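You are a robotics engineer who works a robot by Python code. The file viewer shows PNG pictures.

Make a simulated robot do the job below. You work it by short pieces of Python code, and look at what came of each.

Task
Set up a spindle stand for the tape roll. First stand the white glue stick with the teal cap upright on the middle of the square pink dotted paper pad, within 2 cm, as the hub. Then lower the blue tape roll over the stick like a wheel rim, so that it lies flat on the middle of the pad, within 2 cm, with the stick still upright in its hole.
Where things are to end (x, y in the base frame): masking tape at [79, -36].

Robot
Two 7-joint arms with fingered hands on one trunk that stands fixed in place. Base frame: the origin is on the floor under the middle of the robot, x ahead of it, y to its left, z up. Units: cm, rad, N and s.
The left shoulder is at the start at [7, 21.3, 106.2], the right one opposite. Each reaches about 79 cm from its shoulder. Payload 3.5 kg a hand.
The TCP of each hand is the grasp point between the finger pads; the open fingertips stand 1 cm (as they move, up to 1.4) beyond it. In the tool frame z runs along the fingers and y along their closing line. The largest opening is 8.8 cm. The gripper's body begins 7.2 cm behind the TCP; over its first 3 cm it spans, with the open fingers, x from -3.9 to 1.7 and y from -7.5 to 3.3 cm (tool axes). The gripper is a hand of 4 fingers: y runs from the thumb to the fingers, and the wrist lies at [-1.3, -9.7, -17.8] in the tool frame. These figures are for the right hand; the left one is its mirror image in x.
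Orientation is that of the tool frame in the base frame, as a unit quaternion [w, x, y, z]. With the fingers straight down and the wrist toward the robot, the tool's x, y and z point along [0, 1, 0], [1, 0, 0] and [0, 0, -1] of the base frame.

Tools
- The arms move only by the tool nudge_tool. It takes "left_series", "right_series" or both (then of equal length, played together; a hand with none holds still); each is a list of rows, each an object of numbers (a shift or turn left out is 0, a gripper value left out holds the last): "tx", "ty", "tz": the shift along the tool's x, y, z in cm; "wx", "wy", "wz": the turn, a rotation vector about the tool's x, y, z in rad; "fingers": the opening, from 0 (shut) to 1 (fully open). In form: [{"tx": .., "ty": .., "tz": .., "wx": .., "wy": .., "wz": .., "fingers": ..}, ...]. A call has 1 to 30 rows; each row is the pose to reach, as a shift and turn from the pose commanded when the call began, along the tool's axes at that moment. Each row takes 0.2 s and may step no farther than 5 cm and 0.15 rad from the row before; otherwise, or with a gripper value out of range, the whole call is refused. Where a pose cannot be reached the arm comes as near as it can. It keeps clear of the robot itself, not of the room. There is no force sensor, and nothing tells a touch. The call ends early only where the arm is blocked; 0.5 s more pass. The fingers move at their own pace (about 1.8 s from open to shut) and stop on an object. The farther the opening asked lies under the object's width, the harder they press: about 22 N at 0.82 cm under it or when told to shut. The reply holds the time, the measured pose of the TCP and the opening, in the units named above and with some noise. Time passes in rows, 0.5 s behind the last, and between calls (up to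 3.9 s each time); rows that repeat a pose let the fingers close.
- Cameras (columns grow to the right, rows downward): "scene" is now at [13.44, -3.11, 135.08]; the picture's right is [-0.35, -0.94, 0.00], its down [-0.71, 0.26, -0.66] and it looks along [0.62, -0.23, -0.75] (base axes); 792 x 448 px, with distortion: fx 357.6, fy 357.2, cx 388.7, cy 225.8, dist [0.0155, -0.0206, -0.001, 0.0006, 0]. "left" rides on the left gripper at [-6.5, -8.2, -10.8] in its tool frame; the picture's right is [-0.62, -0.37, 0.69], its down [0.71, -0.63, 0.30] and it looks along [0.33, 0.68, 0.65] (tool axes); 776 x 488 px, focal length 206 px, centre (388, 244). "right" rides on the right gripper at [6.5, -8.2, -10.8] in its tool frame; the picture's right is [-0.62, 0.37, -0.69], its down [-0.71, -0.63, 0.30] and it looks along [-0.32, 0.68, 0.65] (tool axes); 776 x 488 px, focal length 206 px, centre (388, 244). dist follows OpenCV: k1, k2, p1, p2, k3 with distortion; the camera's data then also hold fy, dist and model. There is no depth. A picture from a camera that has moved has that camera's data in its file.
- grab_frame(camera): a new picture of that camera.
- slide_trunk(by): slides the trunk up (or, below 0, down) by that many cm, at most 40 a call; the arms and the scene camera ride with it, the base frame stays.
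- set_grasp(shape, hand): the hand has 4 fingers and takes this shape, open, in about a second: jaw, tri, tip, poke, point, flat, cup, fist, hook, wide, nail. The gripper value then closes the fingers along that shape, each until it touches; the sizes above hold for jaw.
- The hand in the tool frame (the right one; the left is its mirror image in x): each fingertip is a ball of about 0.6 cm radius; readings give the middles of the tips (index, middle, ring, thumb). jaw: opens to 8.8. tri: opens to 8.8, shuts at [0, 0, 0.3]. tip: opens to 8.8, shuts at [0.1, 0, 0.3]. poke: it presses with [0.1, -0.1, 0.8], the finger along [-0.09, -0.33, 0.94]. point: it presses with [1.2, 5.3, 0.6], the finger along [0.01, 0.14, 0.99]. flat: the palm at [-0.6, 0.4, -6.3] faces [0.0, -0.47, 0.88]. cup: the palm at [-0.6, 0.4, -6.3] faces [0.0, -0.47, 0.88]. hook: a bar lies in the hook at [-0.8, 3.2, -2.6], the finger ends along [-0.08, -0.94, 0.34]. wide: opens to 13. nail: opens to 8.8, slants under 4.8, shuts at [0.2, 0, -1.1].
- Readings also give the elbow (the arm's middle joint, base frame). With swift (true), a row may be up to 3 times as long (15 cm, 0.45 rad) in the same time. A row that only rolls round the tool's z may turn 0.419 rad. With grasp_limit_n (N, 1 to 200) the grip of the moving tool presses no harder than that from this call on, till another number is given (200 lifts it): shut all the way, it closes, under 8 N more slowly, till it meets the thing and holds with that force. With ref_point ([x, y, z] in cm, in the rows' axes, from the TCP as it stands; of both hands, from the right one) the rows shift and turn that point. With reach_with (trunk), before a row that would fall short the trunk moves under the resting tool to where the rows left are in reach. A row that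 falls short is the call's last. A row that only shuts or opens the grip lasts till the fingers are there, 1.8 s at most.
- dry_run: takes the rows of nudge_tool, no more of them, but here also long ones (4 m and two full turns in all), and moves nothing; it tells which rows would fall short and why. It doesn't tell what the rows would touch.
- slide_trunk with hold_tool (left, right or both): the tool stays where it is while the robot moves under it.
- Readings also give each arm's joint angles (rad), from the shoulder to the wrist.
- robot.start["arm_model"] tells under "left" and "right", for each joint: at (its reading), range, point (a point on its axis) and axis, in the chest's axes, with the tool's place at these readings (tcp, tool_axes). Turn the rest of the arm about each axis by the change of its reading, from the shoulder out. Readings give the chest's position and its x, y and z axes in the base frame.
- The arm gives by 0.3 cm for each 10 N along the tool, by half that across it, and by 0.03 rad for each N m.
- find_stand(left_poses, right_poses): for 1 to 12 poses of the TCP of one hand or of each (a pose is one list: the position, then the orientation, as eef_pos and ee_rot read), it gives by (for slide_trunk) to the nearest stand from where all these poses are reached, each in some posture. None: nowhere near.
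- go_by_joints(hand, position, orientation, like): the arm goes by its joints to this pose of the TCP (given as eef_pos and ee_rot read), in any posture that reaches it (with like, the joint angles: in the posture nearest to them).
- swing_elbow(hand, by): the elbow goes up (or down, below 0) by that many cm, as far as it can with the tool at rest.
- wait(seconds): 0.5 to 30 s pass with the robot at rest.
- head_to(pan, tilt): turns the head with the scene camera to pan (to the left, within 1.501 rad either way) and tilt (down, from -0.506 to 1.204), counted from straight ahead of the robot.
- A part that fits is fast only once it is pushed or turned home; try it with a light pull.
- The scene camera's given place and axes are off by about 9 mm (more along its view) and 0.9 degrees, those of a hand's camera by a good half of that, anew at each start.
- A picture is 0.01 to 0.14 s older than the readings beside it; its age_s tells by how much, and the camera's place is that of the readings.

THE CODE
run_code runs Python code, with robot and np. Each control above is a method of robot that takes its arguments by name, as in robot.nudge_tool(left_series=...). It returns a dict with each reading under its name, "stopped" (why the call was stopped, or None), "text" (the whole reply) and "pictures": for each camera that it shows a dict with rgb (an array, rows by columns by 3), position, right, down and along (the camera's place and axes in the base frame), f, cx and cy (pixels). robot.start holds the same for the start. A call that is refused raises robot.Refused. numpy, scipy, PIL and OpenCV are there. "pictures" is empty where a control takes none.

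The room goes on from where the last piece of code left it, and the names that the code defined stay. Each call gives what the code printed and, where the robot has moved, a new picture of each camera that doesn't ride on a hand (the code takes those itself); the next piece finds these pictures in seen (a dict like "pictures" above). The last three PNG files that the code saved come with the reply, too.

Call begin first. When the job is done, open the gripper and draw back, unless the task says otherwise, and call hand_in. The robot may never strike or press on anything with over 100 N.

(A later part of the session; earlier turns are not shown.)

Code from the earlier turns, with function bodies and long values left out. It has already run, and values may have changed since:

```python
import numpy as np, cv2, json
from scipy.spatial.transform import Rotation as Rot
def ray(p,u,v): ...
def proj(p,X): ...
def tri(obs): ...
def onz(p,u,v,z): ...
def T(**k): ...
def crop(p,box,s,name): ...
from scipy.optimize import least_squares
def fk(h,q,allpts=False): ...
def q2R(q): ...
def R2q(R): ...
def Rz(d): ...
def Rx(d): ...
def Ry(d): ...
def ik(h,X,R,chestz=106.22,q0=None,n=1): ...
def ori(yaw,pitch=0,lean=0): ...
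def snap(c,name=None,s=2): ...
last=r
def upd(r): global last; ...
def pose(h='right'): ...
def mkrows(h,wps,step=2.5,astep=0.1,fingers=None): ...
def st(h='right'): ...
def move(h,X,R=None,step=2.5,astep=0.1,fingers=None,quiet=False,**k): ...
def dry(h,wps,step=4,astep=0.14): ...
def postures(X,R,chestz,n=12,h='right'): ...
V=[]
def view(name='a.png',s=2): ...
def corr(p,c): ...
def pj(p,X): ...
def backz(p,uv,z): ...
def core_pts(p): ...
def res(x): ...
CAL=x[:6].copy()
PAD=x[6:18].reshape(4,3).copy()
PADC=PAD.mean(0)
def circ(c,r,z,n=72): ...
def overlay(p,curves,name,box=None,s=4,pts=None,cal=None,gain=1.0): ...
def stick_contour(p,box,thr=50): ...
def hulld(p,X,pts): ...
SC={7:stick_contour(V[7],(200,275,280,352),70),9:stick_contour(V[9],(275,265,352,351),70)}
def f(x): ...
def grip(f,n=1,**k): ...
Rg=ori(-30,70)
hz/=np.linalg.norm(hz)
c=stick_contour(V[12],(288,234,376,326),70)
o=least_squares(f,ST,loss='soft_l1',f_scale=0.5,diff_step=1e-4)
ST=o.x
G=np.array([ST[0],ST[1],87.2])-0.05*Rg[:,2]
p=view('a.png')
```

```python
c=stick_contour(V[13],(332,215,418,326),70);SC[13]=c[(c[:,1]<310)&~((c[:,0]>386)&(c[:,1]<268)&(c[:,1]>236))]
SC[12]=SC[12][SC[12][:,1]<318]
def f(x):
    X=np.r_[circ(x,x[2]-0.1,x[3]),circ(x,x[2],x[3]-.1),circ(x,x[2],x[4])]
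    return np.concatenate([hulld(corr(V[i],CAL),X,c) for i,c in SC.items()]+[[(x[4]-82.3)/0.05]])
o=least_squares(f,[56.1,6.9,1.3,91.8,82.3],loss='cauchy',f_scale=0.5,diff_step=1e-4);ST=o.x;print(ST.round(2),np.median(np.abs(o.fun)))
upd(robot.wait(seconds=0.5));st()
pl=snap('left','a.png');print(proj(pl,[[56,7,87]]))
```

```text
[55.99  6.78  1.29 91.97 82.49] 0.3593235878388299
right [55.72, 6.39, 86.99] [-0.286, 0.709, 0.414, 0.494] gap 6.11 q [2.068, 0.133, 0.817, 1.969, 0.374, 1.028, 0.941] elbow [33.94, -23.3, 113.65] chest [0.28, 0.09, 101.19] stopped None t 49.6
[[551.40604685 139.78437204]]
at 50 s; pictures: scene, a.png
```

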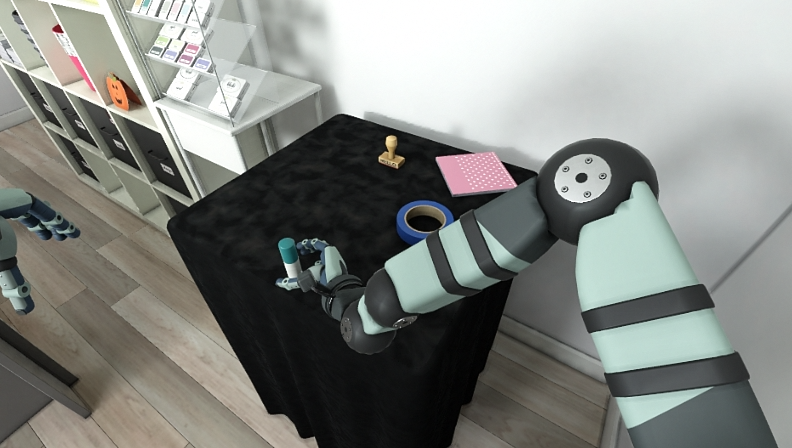

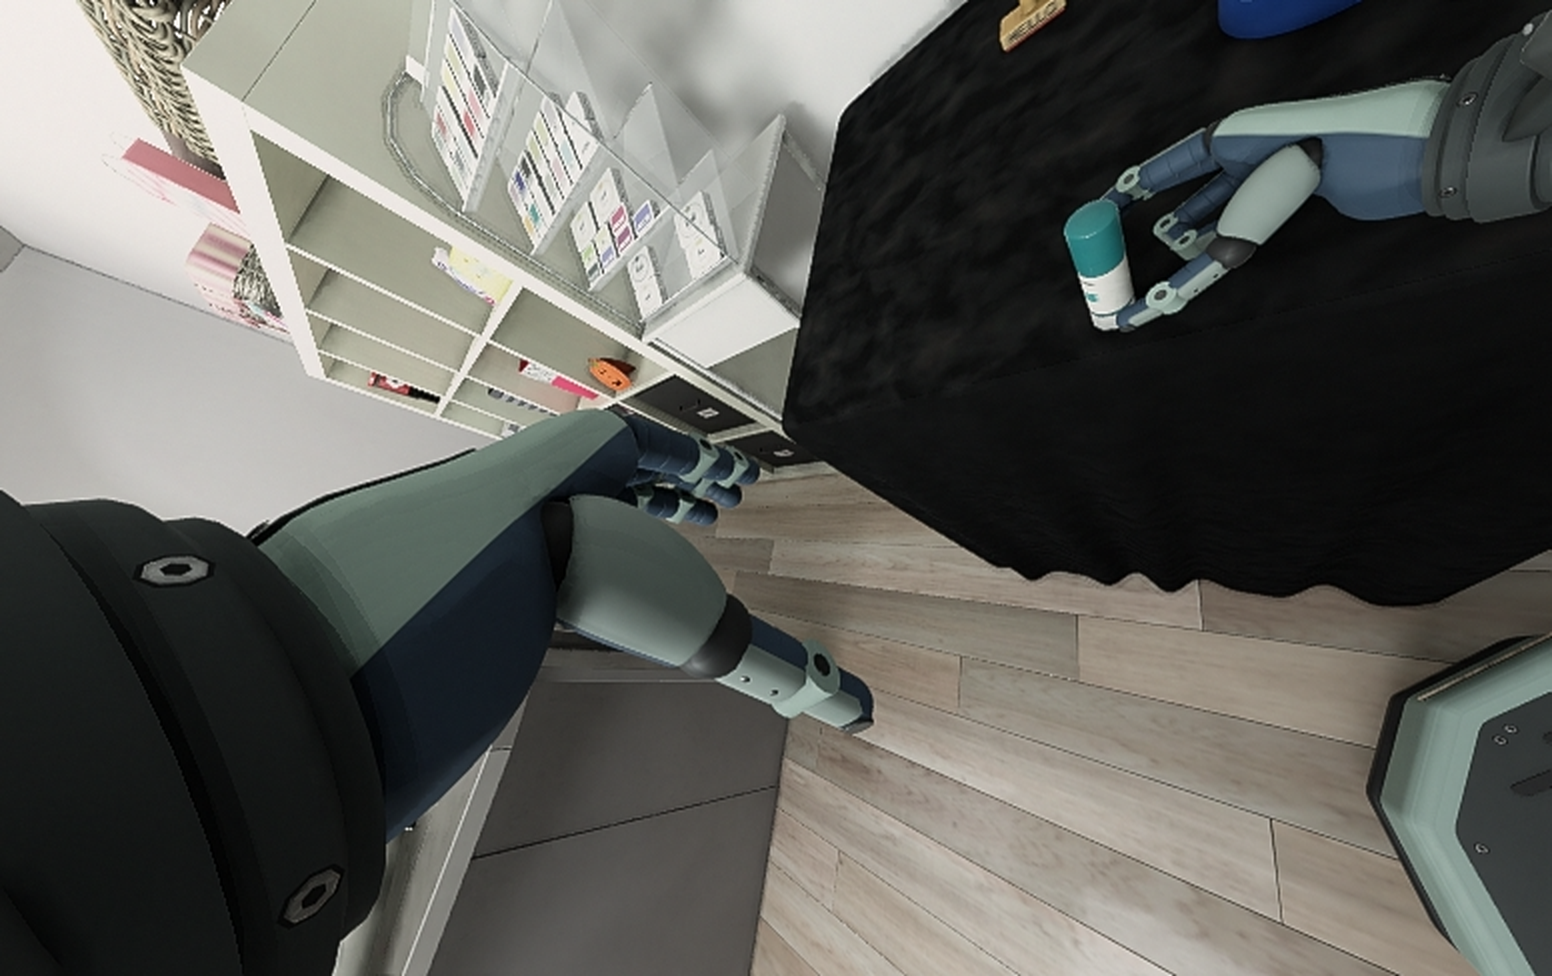

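```python
def fine(X,R,n=3,tol=0.06,h='right'):
    for i in range(n):
        Xc,Rc=pose(h);e=np.linalg.norm(np.array(X)-Xc);a=np.linalg.norm(Rot.from_matrix(Rc.T@R).as_rotvec())
        if e<tol and a<0.006:break
        rows=mkrows(h,[(X,R)],0.5,0.03);rows+=[rows[-1]]
        upd(robot.nudge_tool(**{h+'_series':rows}))
    st(h)
G=np.array([56.04,6.84,87.2])-0.03*Rg[:,2]
fine(G,Rg);grip(4.0/8.8);p=view('a.png')
tp=lambda:[(pose()[0]+pose()[1]@np.array(t),0.6) for t in last['right_fingertips']]
overlay(p,[circ(ST,ST[2],ST[3]),circ(ST,ST[2],ST[4])],'b.png',(290,180,510,360),5,tp(),gain=1.5)
pl=snap('left');overlay(pl,[circ(ST,ST[2],ST[3]),circ(ST,ST[2],ST[4])],'a.png',(510,70,630,180),9,tp(),cal=np.zeros(6),gain=1.5)
```

```text
right [56.05, 6.85, 87.06] [-0.286, 0.709, 0.408, 0.5] gap 6.11 q [2.053, 0.124, 0.831, 1.948, 0.387, 1.035, 0.951] elbow [34.12, -22.99, 112.98] chest [0.29, 0.09, 101.19] stopped None t 51.6
grip 0.455 gap 3.75 [[0.72, 2.47, 0.4], [-0.73, 2.52, 0.26], [-2.2, -0.66, -4.73], [0.06, -2.49, 0.22]] None
view 14
at 53 s; pictures: scene, b.png, a.png
```

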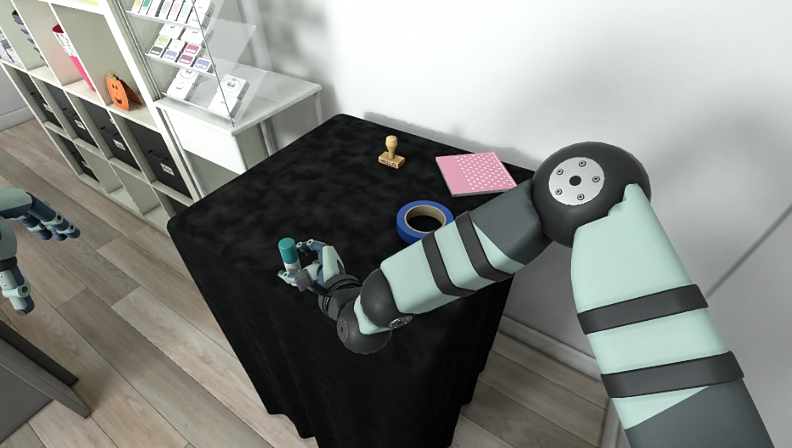

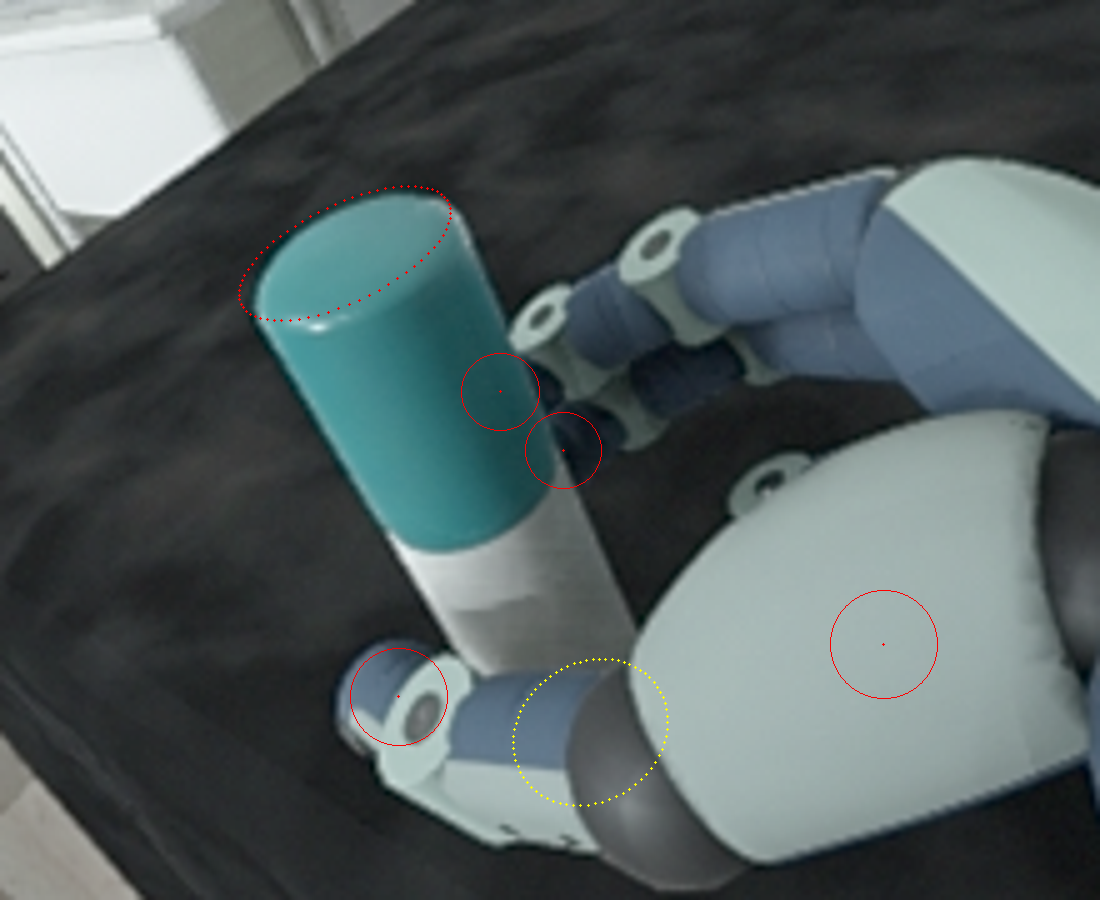

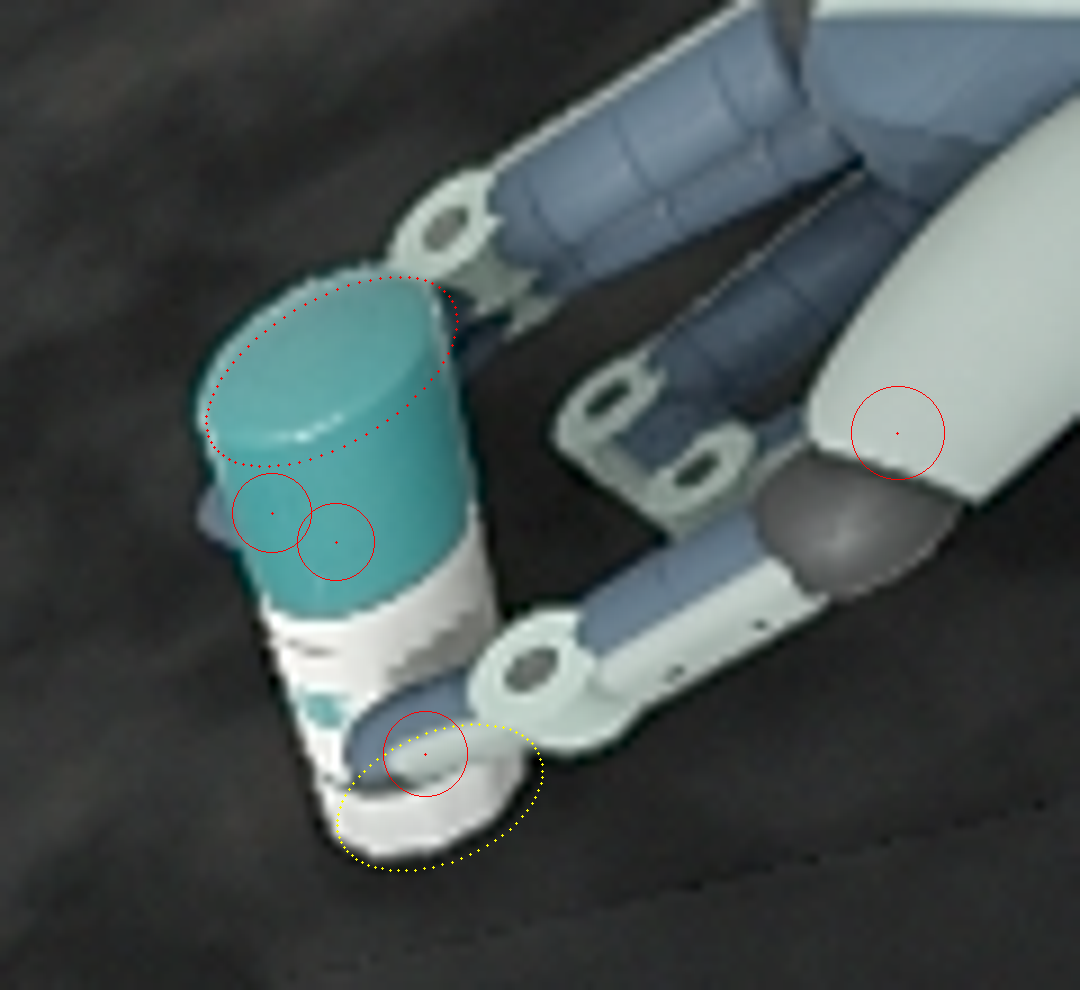

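```python
grip(0.0,n=2,grasp_limit_n=7);st();p=view('a.png')
overlay(p,[circ(ST,ST[2],ST[3]),circ(ST,ST[2],ST[4])],'b.png',(290,180,510,360),5,tp(),gain=1.5)
pl=snap('left');overlay(pl,[circ(ST,ST[2],ST[3]),circ(ST,ST[2],ST[4])],'a.png',(510,70,630,180),9,tp(),cal=np.zeros(6),gain=1.5)
Xg,Rgm=pose()
```

```text
grip 0.0 gap 1.88 [[0.67, 1.47, 0.3], [-0.76, 1.69, 0.22], [-2.14, -0.62, -4.79], [0.02, -1.47, 0.22]] None
right [56.03, 6.85, 87.03] [-0.286, 0.709, 0.408, 0.5] gap 1.88 q [2.053, 0.122, 0.829, 1.948, 0.386, 1.037, 0.949] elbow [34.12, -22.99, 112.98] chest [0.28, 0.09, 101.19] stopped None t 54.4
view 15
at 54 s; pictures: scene, b.png, a.png
```

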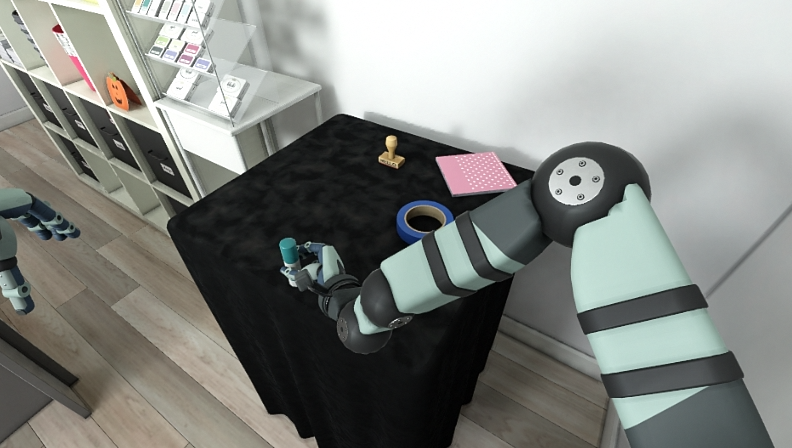

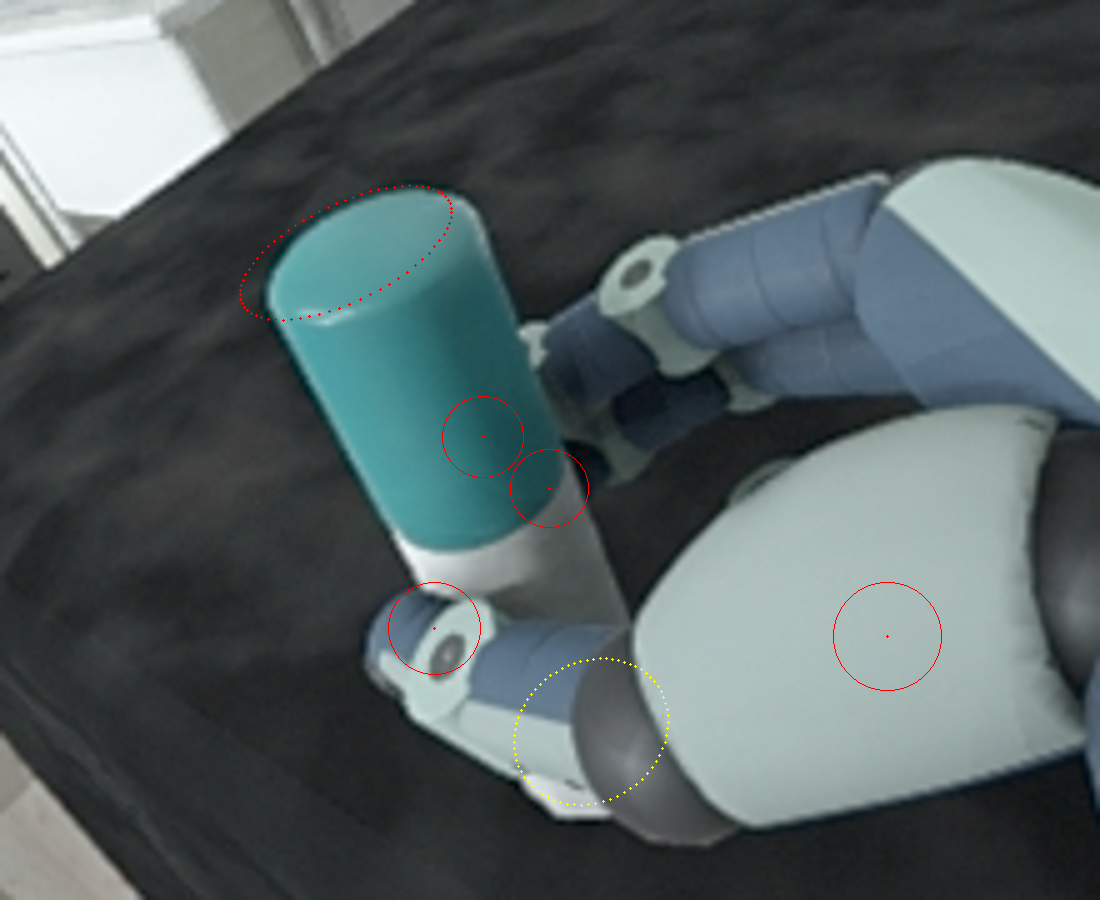

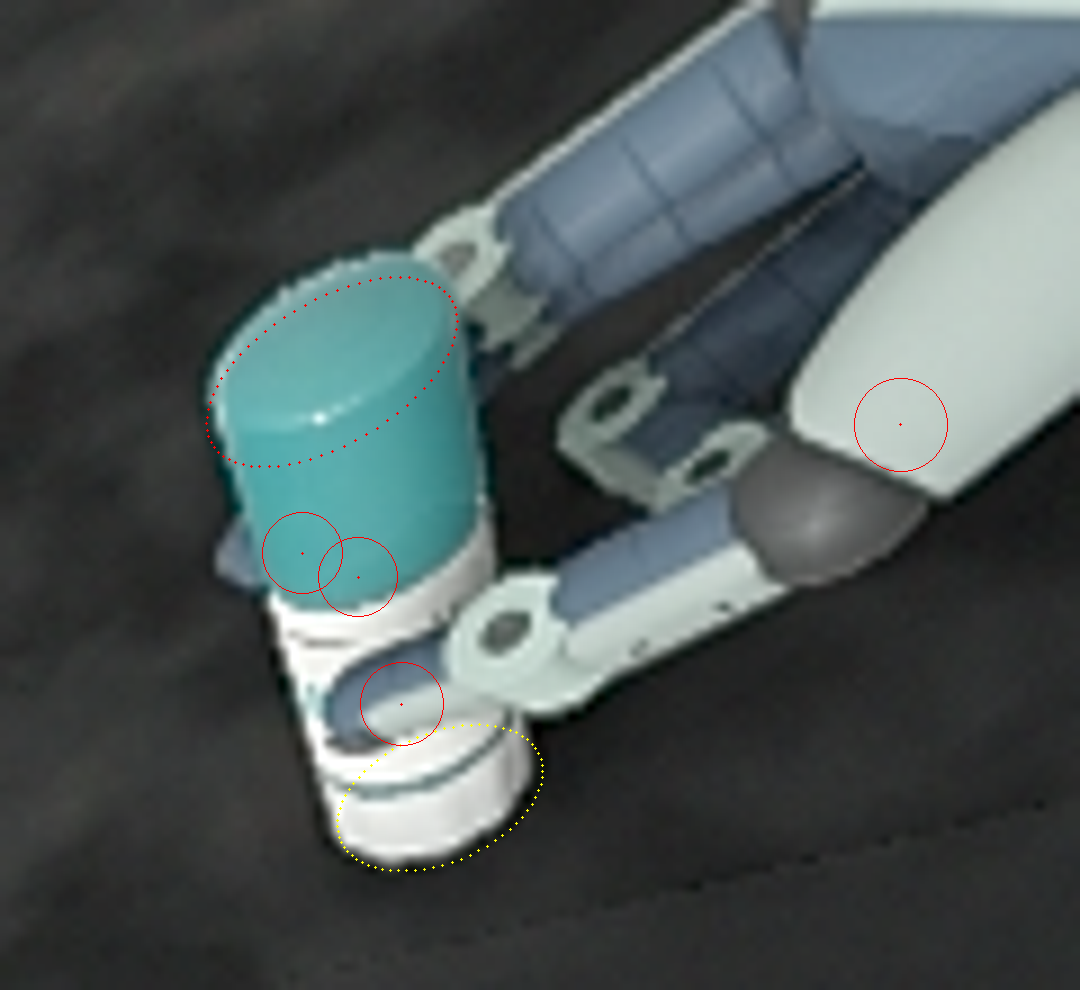

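```python
move('right',Xg+[0,0,2],Rg,step=0.5);print(last['right_fingertips']);p=view('a.png')
up=np.array([0,0,pose()[0][2]-Xg[2]])
overlay(p,[circ(ST,ST[2],ST[3])+up,circ(ST,ST[2],ST[4])+up],'b.png',(290,180,510,360),5,tp(),gain=1.5)
pl=snap('left');overlay(pl,[circ(ST,ST[2],ST[3])+up,circ(ST,ST[2],ST[4])+up],'a.png',(510,60,630,170),9,tp(),cal=np.zeros(6),gain=1.5)
```

```text
right [56.15, 6.8, 89.07] [-0.291, 0.709, 0.409, 0.495] gap 1.77 q [2.093, 0.152, 0.867, 1.965, 0.431, 0.984, 0.965] elbow [33.57, -23.28, 114.32] chest [0.28, 0.09, 101.19] stopped None t 55.6
[[0.71, 1.4, 0.37], [-0.67, 1.62, 0.26], [-2.11, -0.56, -5.58], [0.02, -1.47, 0.22]]
view 16
at 56 s; pictures: scene, b.png, a.png
```

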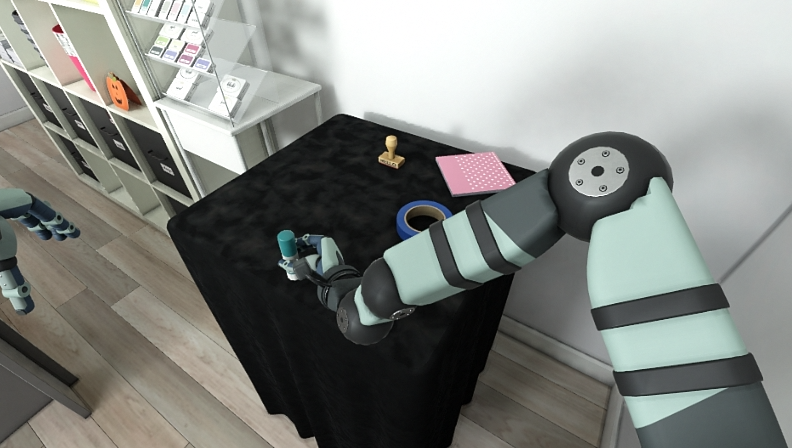

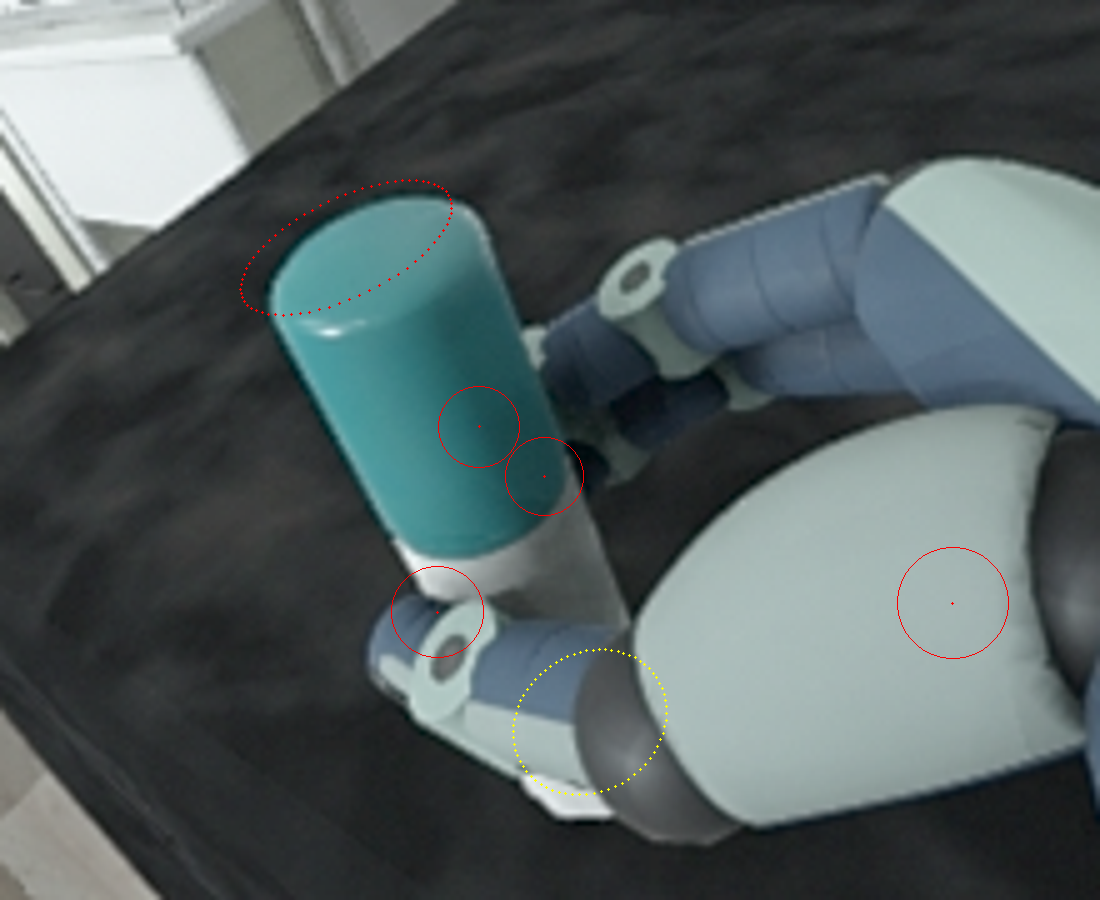

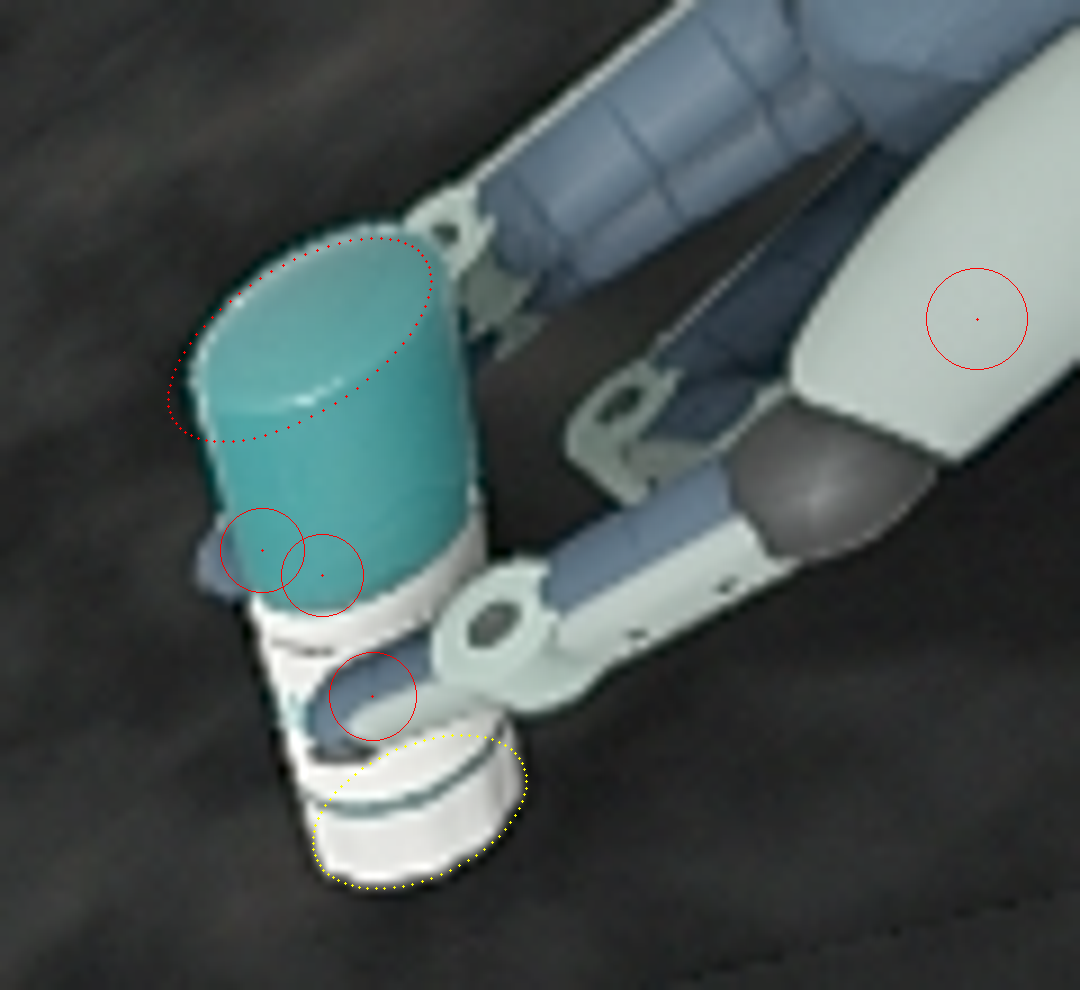

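```python
move('right',[56.5,5.5,93.5],Rg,step=1)
Rp=ori(-62,70)
move('right',[68,-16,94],ori(-46,70),step=1.5)
move('right',[79.1,-35.9,92.5],Rp,step=1.5);print(last['right_fingertips'])
p=view('a.png')
def carried(C):
    X,R=pose();return (C-Xg)@Rgm@R.T+X
overlay(p,[carried(circ(ST,ST[2],ST[3])),carried(circ(ST,ST[2],ST[4])),PAD,circ(PADC,1.3,PADC[2])],'b.png',(290,180,510,400),5,tp(),gain=1.5)
```

```text
right [56.43, 5.47, 93.61] [-0.285, 0.709, 0.413, 0.495] gap 1.77 q [2.199, 0.225, 0.918, 1.997, 0.503, 0.88, 0.977] elbow [31.88, -25.62, 116.92] chest [0.27, 0.07, 101.19] stopped None t 57.0
right [67.93, -16.11, 93.86] [-0.217, 0.761, 0.303, 0.531] gap 1.76 q [2.234, 0.564, 0.593, 1.775, 0.169, 0.667, 0.674] elbow [29.05, -35.91, 115.19] chest [0.32, -0.1, 101.17] stopped None t 60.9
right [79.2, -35.7, 92.7] [-0.14, 0.793, 0.201, 0.558] gap 1.77 q [1.965, 0.557, 0.532, 1.026, 0.091, 0.304, 0.681] elbow [31.85, -35.49, 108.84] chest [0.34, -0.11, 101.17] stopped None t 65.4
[[0.71, 1.4, 0.37], [-0.67, 1.62, 0.26], [-2.11, -0.38, -5.51], [0.02, -1.47, 0.22]]
view 17
at 65 s; pictures: scene, a.png, b.png
```

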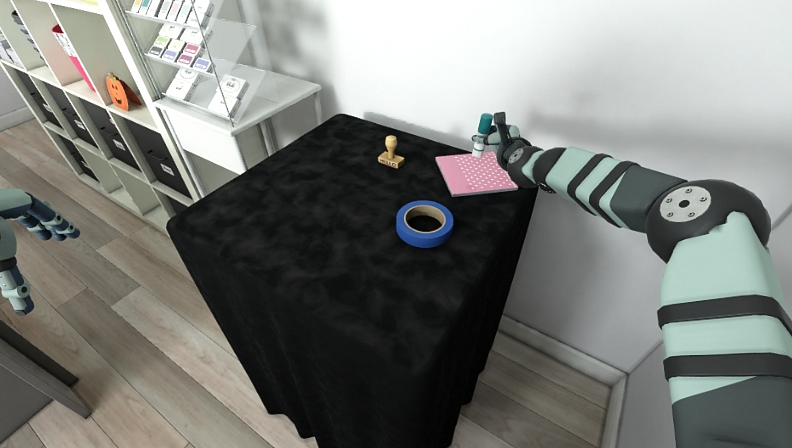

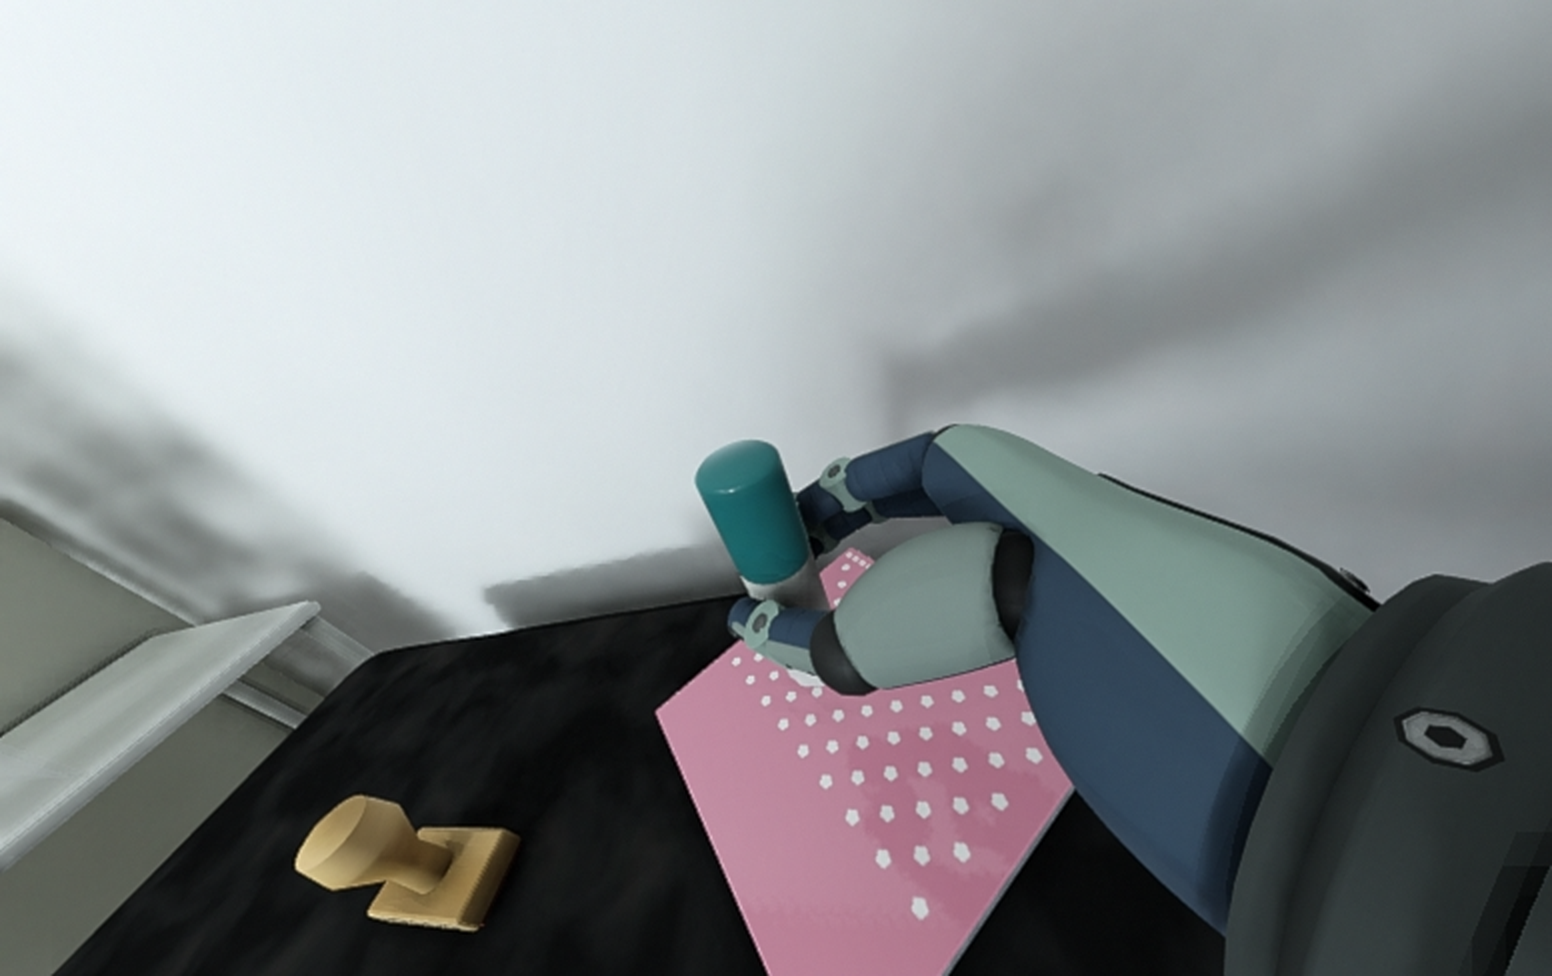

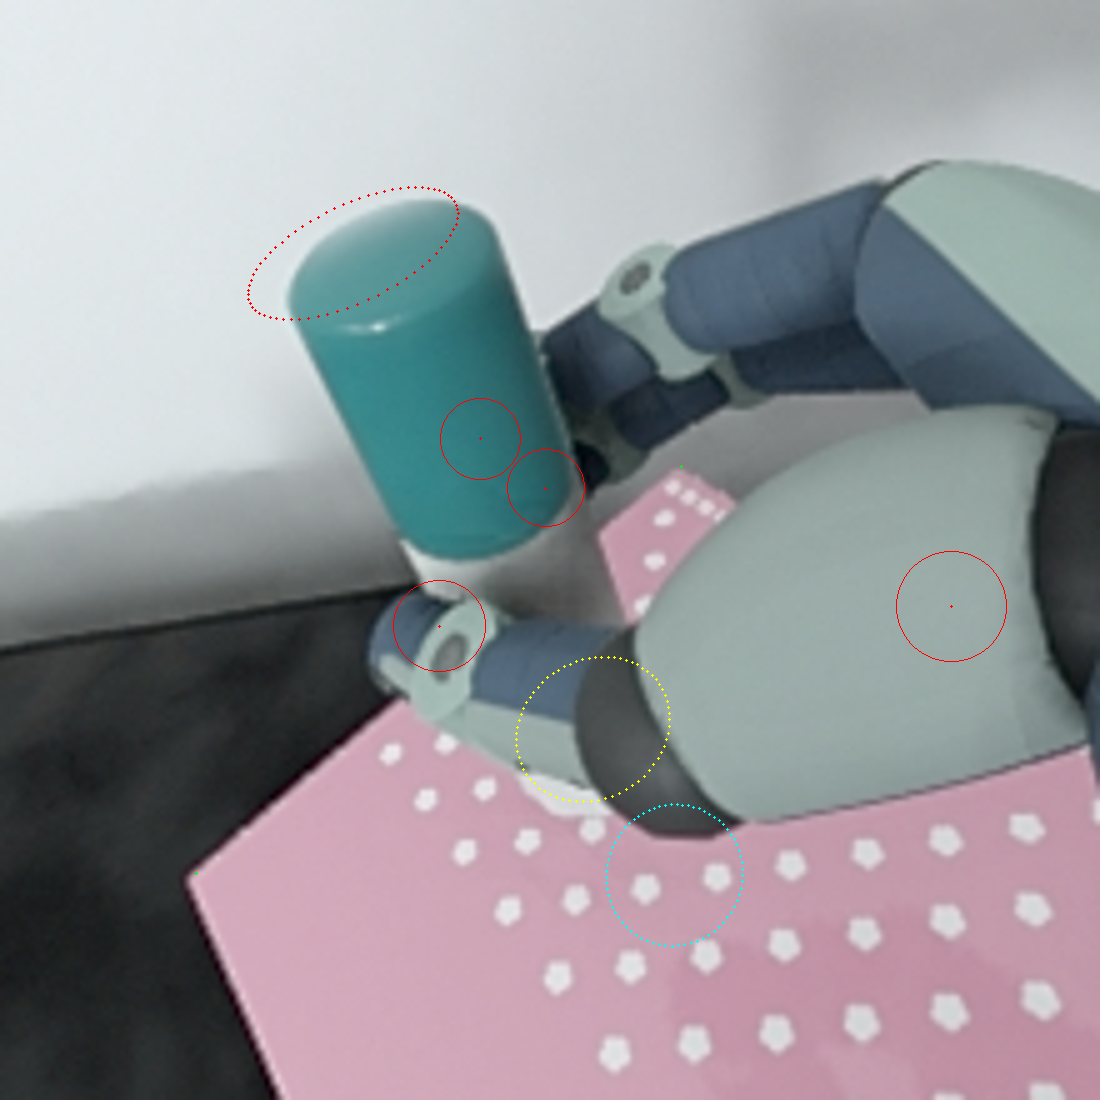

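```python
def cap_contour(p,box):
    x0,y0,x1,y1=box
    im=cv2.resize(p['rgb'][y0:y1,x0:x1].astype(np.float32),None,fx=4,fy=4,interpolation=cv2.INTER_CUBIC)
    R_,G_,B_=im[...,0],im[...,1],im[...,2]
    m=((G_-R_>22)&(G_>B_-10)).astype(np.uint8);m=cv2.morphologyEx(m,cv2.MORPH_OPEN,np.ones((7,7),np.uint8))
    c=max(cv2.findContours(m,cv2.RETR_EXTERNAL,cv2.CHAIN_APPROX_NONE)[0],key=cv2.contourArea)[:,0]
    return (c[::5]+.5)/4-.5+[x0,y0]
def ring(c,a,r,n=48):
    a=a/np.linalg.norm(a);u=np.cross(a,[1,0,0]);u/=np.linalg.norm(u);v=np.cross(a,u);t=np.linspace(0,2*np.pi,n)
    return c+r*(np.outer(np.cos(t),u)+np.outer(np.sin(t),v))
def fit_held(p,box=(330,210,420,300)):
    # pose given in the frame of the grasp moment (world at pick); pivot near the pinch
    c=cap_contour(p,box);q=corr(p,CAL)
    def W(C): return (C-Xg)@Rgm@p['R'].T+p['X']
    def f(x):
        a=np.array([x[3],x[4],1.]);a/=np.linalg.norm(a);o=np.array([x[0],x[1],87.0+x[2]])
        X=np.r_[ring(o+4.8*a,a,1.2),ring(o+4.7*a,a,1.3),ring(o+1.4*a,a,1.3)]
        return np.r_[hulld(q,W(X),c),(x[0]-56.05)/0.05,(x[1]-6.85)/0.05,x[2]/0.03]
    o=least_squares(f,[56.05,6.85,0.001,0.001,0.001],loss='soft_l1',f_scale=0.5,x_scale=[1,1,1,.2,.2],jac='3-point',diff_step=None)
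    return o.x,np.median(np.abs(o.fun))
view('a.png')
for i in [14,15,16,17,18]:
    x,e=fit_held(V[i]);print(i,x[:3].round(2),np.degrees(x[3:]).round(1),round(e,2))
crop(snap('scene'),(420,90,540,210),8,'a.png')
```

```text
view 18
14 [56.03  6.77  0.14] [-3. -1.] 0.69
15 [55.95  6.77  0.16] [-2.5 -3.2] 0.67
16 [5.57e+01 6.83e+00 5.00e-02] [-2.9 -3. ] 0.59
17 [ 5.592e+01  6.780e+00 -1.000e-02] [-2.  -4.3] 0.82
18 [55.89  6.76 -0.  ] [-1.6 -4. ] 0.81
at 65 s; pictures: a.png
```

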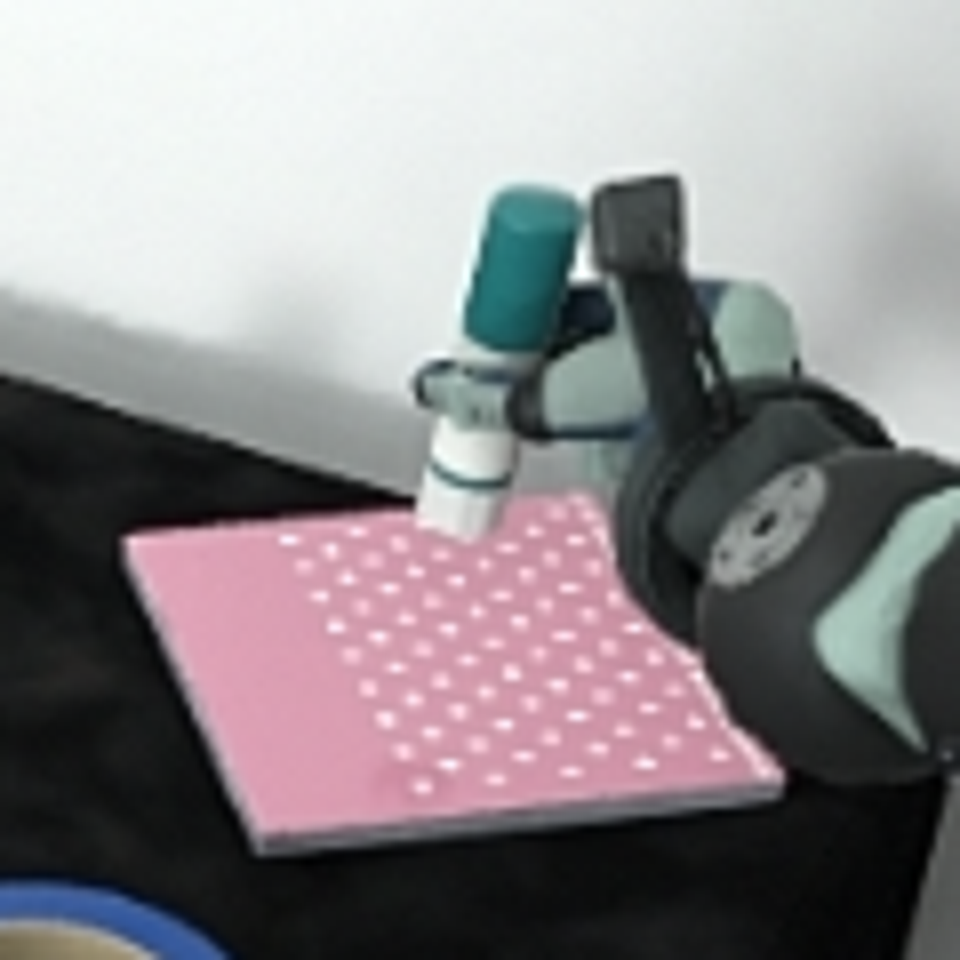

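```python
def toolpt(p,u,v,xp):
    q=corr(p,CAL);o,d=ray(q,u/2-.5,v/2-.5);o=p['R'].T@(o-p['X']);d=p['R'].T@d
    return (o+d*(xp-o[0])/d[0]).round(2)
print('tri 2.55: DIP',toolpt(V[11],791,494,1.35),'PIP',toolpt(V[11],838,465,1.4),'MCP',toolpt(V[11],950,440,1.5),'thumb IP',toolpt(V[11],757,628,0.75),'thumb MCP',toolpt(V[11],835,665,0.3))
print('tri 1.8: PIP',toolpt(V[17],834,471,1.4),'thumb IP',toolpt(V[17],760,622,0.75))
ps=snap('scene');a=proj(ps,[[79.2,-35.7,88],[79.2,-35.7,97.5]]);print('vertical in scene',np.degrees(np.arctan2(a[1,0]-a[0,0],a[0,1]-a[1,1])))
for L in [10,15,20]:
    for yaw in [-10,-25]:
        Rr=ori(yaw,0,-L);d=Rz(yaw)[:,0]
        for z in [84.6,95.5]:
            X=np.array([79.08,-35.86,z])-5.0*d
            print(L,yaw,z,[round(ik('right',X,Rr,cz,q0=[2,0.6,0.6,0.8,0.3,0,-0.5])[0],2) for cz in (97,101,105)])
```

```text
tri 2.55: DIP [ 1.35  2.53 -0.72] PIP [ 1.4   3.11 -2.73] MCP [ 1.5   1.67 -6.84] thumb IP [ 0.75 -2.82 -1.47] thumb MCP [ 0.3 -3.7 -4.1]
tri 1.8: PIP [ 1.4   3.01 -2.49] thumb IP [ 0.75 -2.61 -1.32]
vertical in scene 11.399825011896171
10 -10 84.6 [np.float64(0.0), np.float64(0.0), np.float64(0.0)]
10 -10 95.5 [np.float64(1.46), np.float64(0.0), np.float64(0.0)]
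10 -25 84.6 [np.float64(0.0), np.float64(0.0), np.float64(0.0)]
10 -25 95.5 [np.float64(0.0), np.float64(0.0), np.float64(0.0)]
15 -10 84.6 [np.float64(0.0), np.float64(0.0), np.float64(0.0)]
15 -10 95.5 [np.float64(0.68), np.float64(0.0), np.float64(0.0)]
15 -25 84.6 [np.float64(0.0), np.float64(0.0), np.float64(0.0)]
15 -25 95.5 [np.float64(1.23), np.float64(0.0), np.float64(0.0)]
20 -10 84.6 [np.float64(0.0), np.float64(0.0), np.float64(0.0)]
20 -10 95.5 [np.float64(0.11), np.float64(0.08), np.float64(0.0)]
20 -25 84.6 [np.float64(0.0), np.float64(0.0), np.float64(0.0)]
20 -25 95.5 [np.float64(0.59), np.float64(0.41), np.float64(0.0)]
at 65 s; pictures: none, as the robot has not moved
```

```python
a=np.array([np.tan(np.radians(1.2)),-np.tan(np.radians(3.0)),1]);a/=np.linalg.norm(a)
a_t=Rgm.T@a;b_t=Rgm.T@(np.array([55.97,6.85,86.92])-4.75*a-Xg)
aw=Rp@a_t;w=np.cross(aw,[0,0,1]);Rp2=Rot.from_rotvec(w).as_matrix()@Rp;print(Rp2@a_t)
SP=np.array([79.65,-35.98,83.24]);Xp=SP-Rp2@b_t;print(Xp)
move('right',Xp+[0,0,2],Rp2,step=0.7,astep=0.02);fine(Xp+[0,0,0.6],Rp2)
p=view('a.png');x,e=fit_held(p);print(x[:3].round(2),np.degrees(x[3:]).round(1))
overlay(p,[PAD,circ(PADC,2,PADC[2]),circ(SP,1.3,SP[2]),circ(SP,1.3,SP[2]+10.1)],'b.png',(290,180,510,400),5,gain=1.3)
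crop(snap('scene'),(420,90,540,210),8,'c.png')
```

```text
[-1.99991012e-06 -2.81752883e-05  1.00000000e+00]
[ 79.70209091 -36.0055682   88.10107943]
right [79.76, -36.11, 89.95] [-0.115, 0.801, 0.212, 0.548] gap 1.77 q [1.894, 0.522, 0.513, 0.962, 0.07, 0.323, 0.663] elbow [32.7, -34.74, 107.13] chest [0.37, -0.11, 101.17] stopped None t 66.5
right [79.7, -36.12, 89.08] [-0.115, 0.801, 0.214, 0.547] gap 1.76 q [1.864, 0.52, 0.511, 0.946, 0.054, 0.33, 0.663] elbow [32.91, -34.7, 106.33] chest [0.35, -0.11, 101.17] stopped None t 68.9
view 19
[55.84  6.72 -0.23] [-3. -5.]
at 69 s; pictures: scene, a.png, b.png, c.png
```

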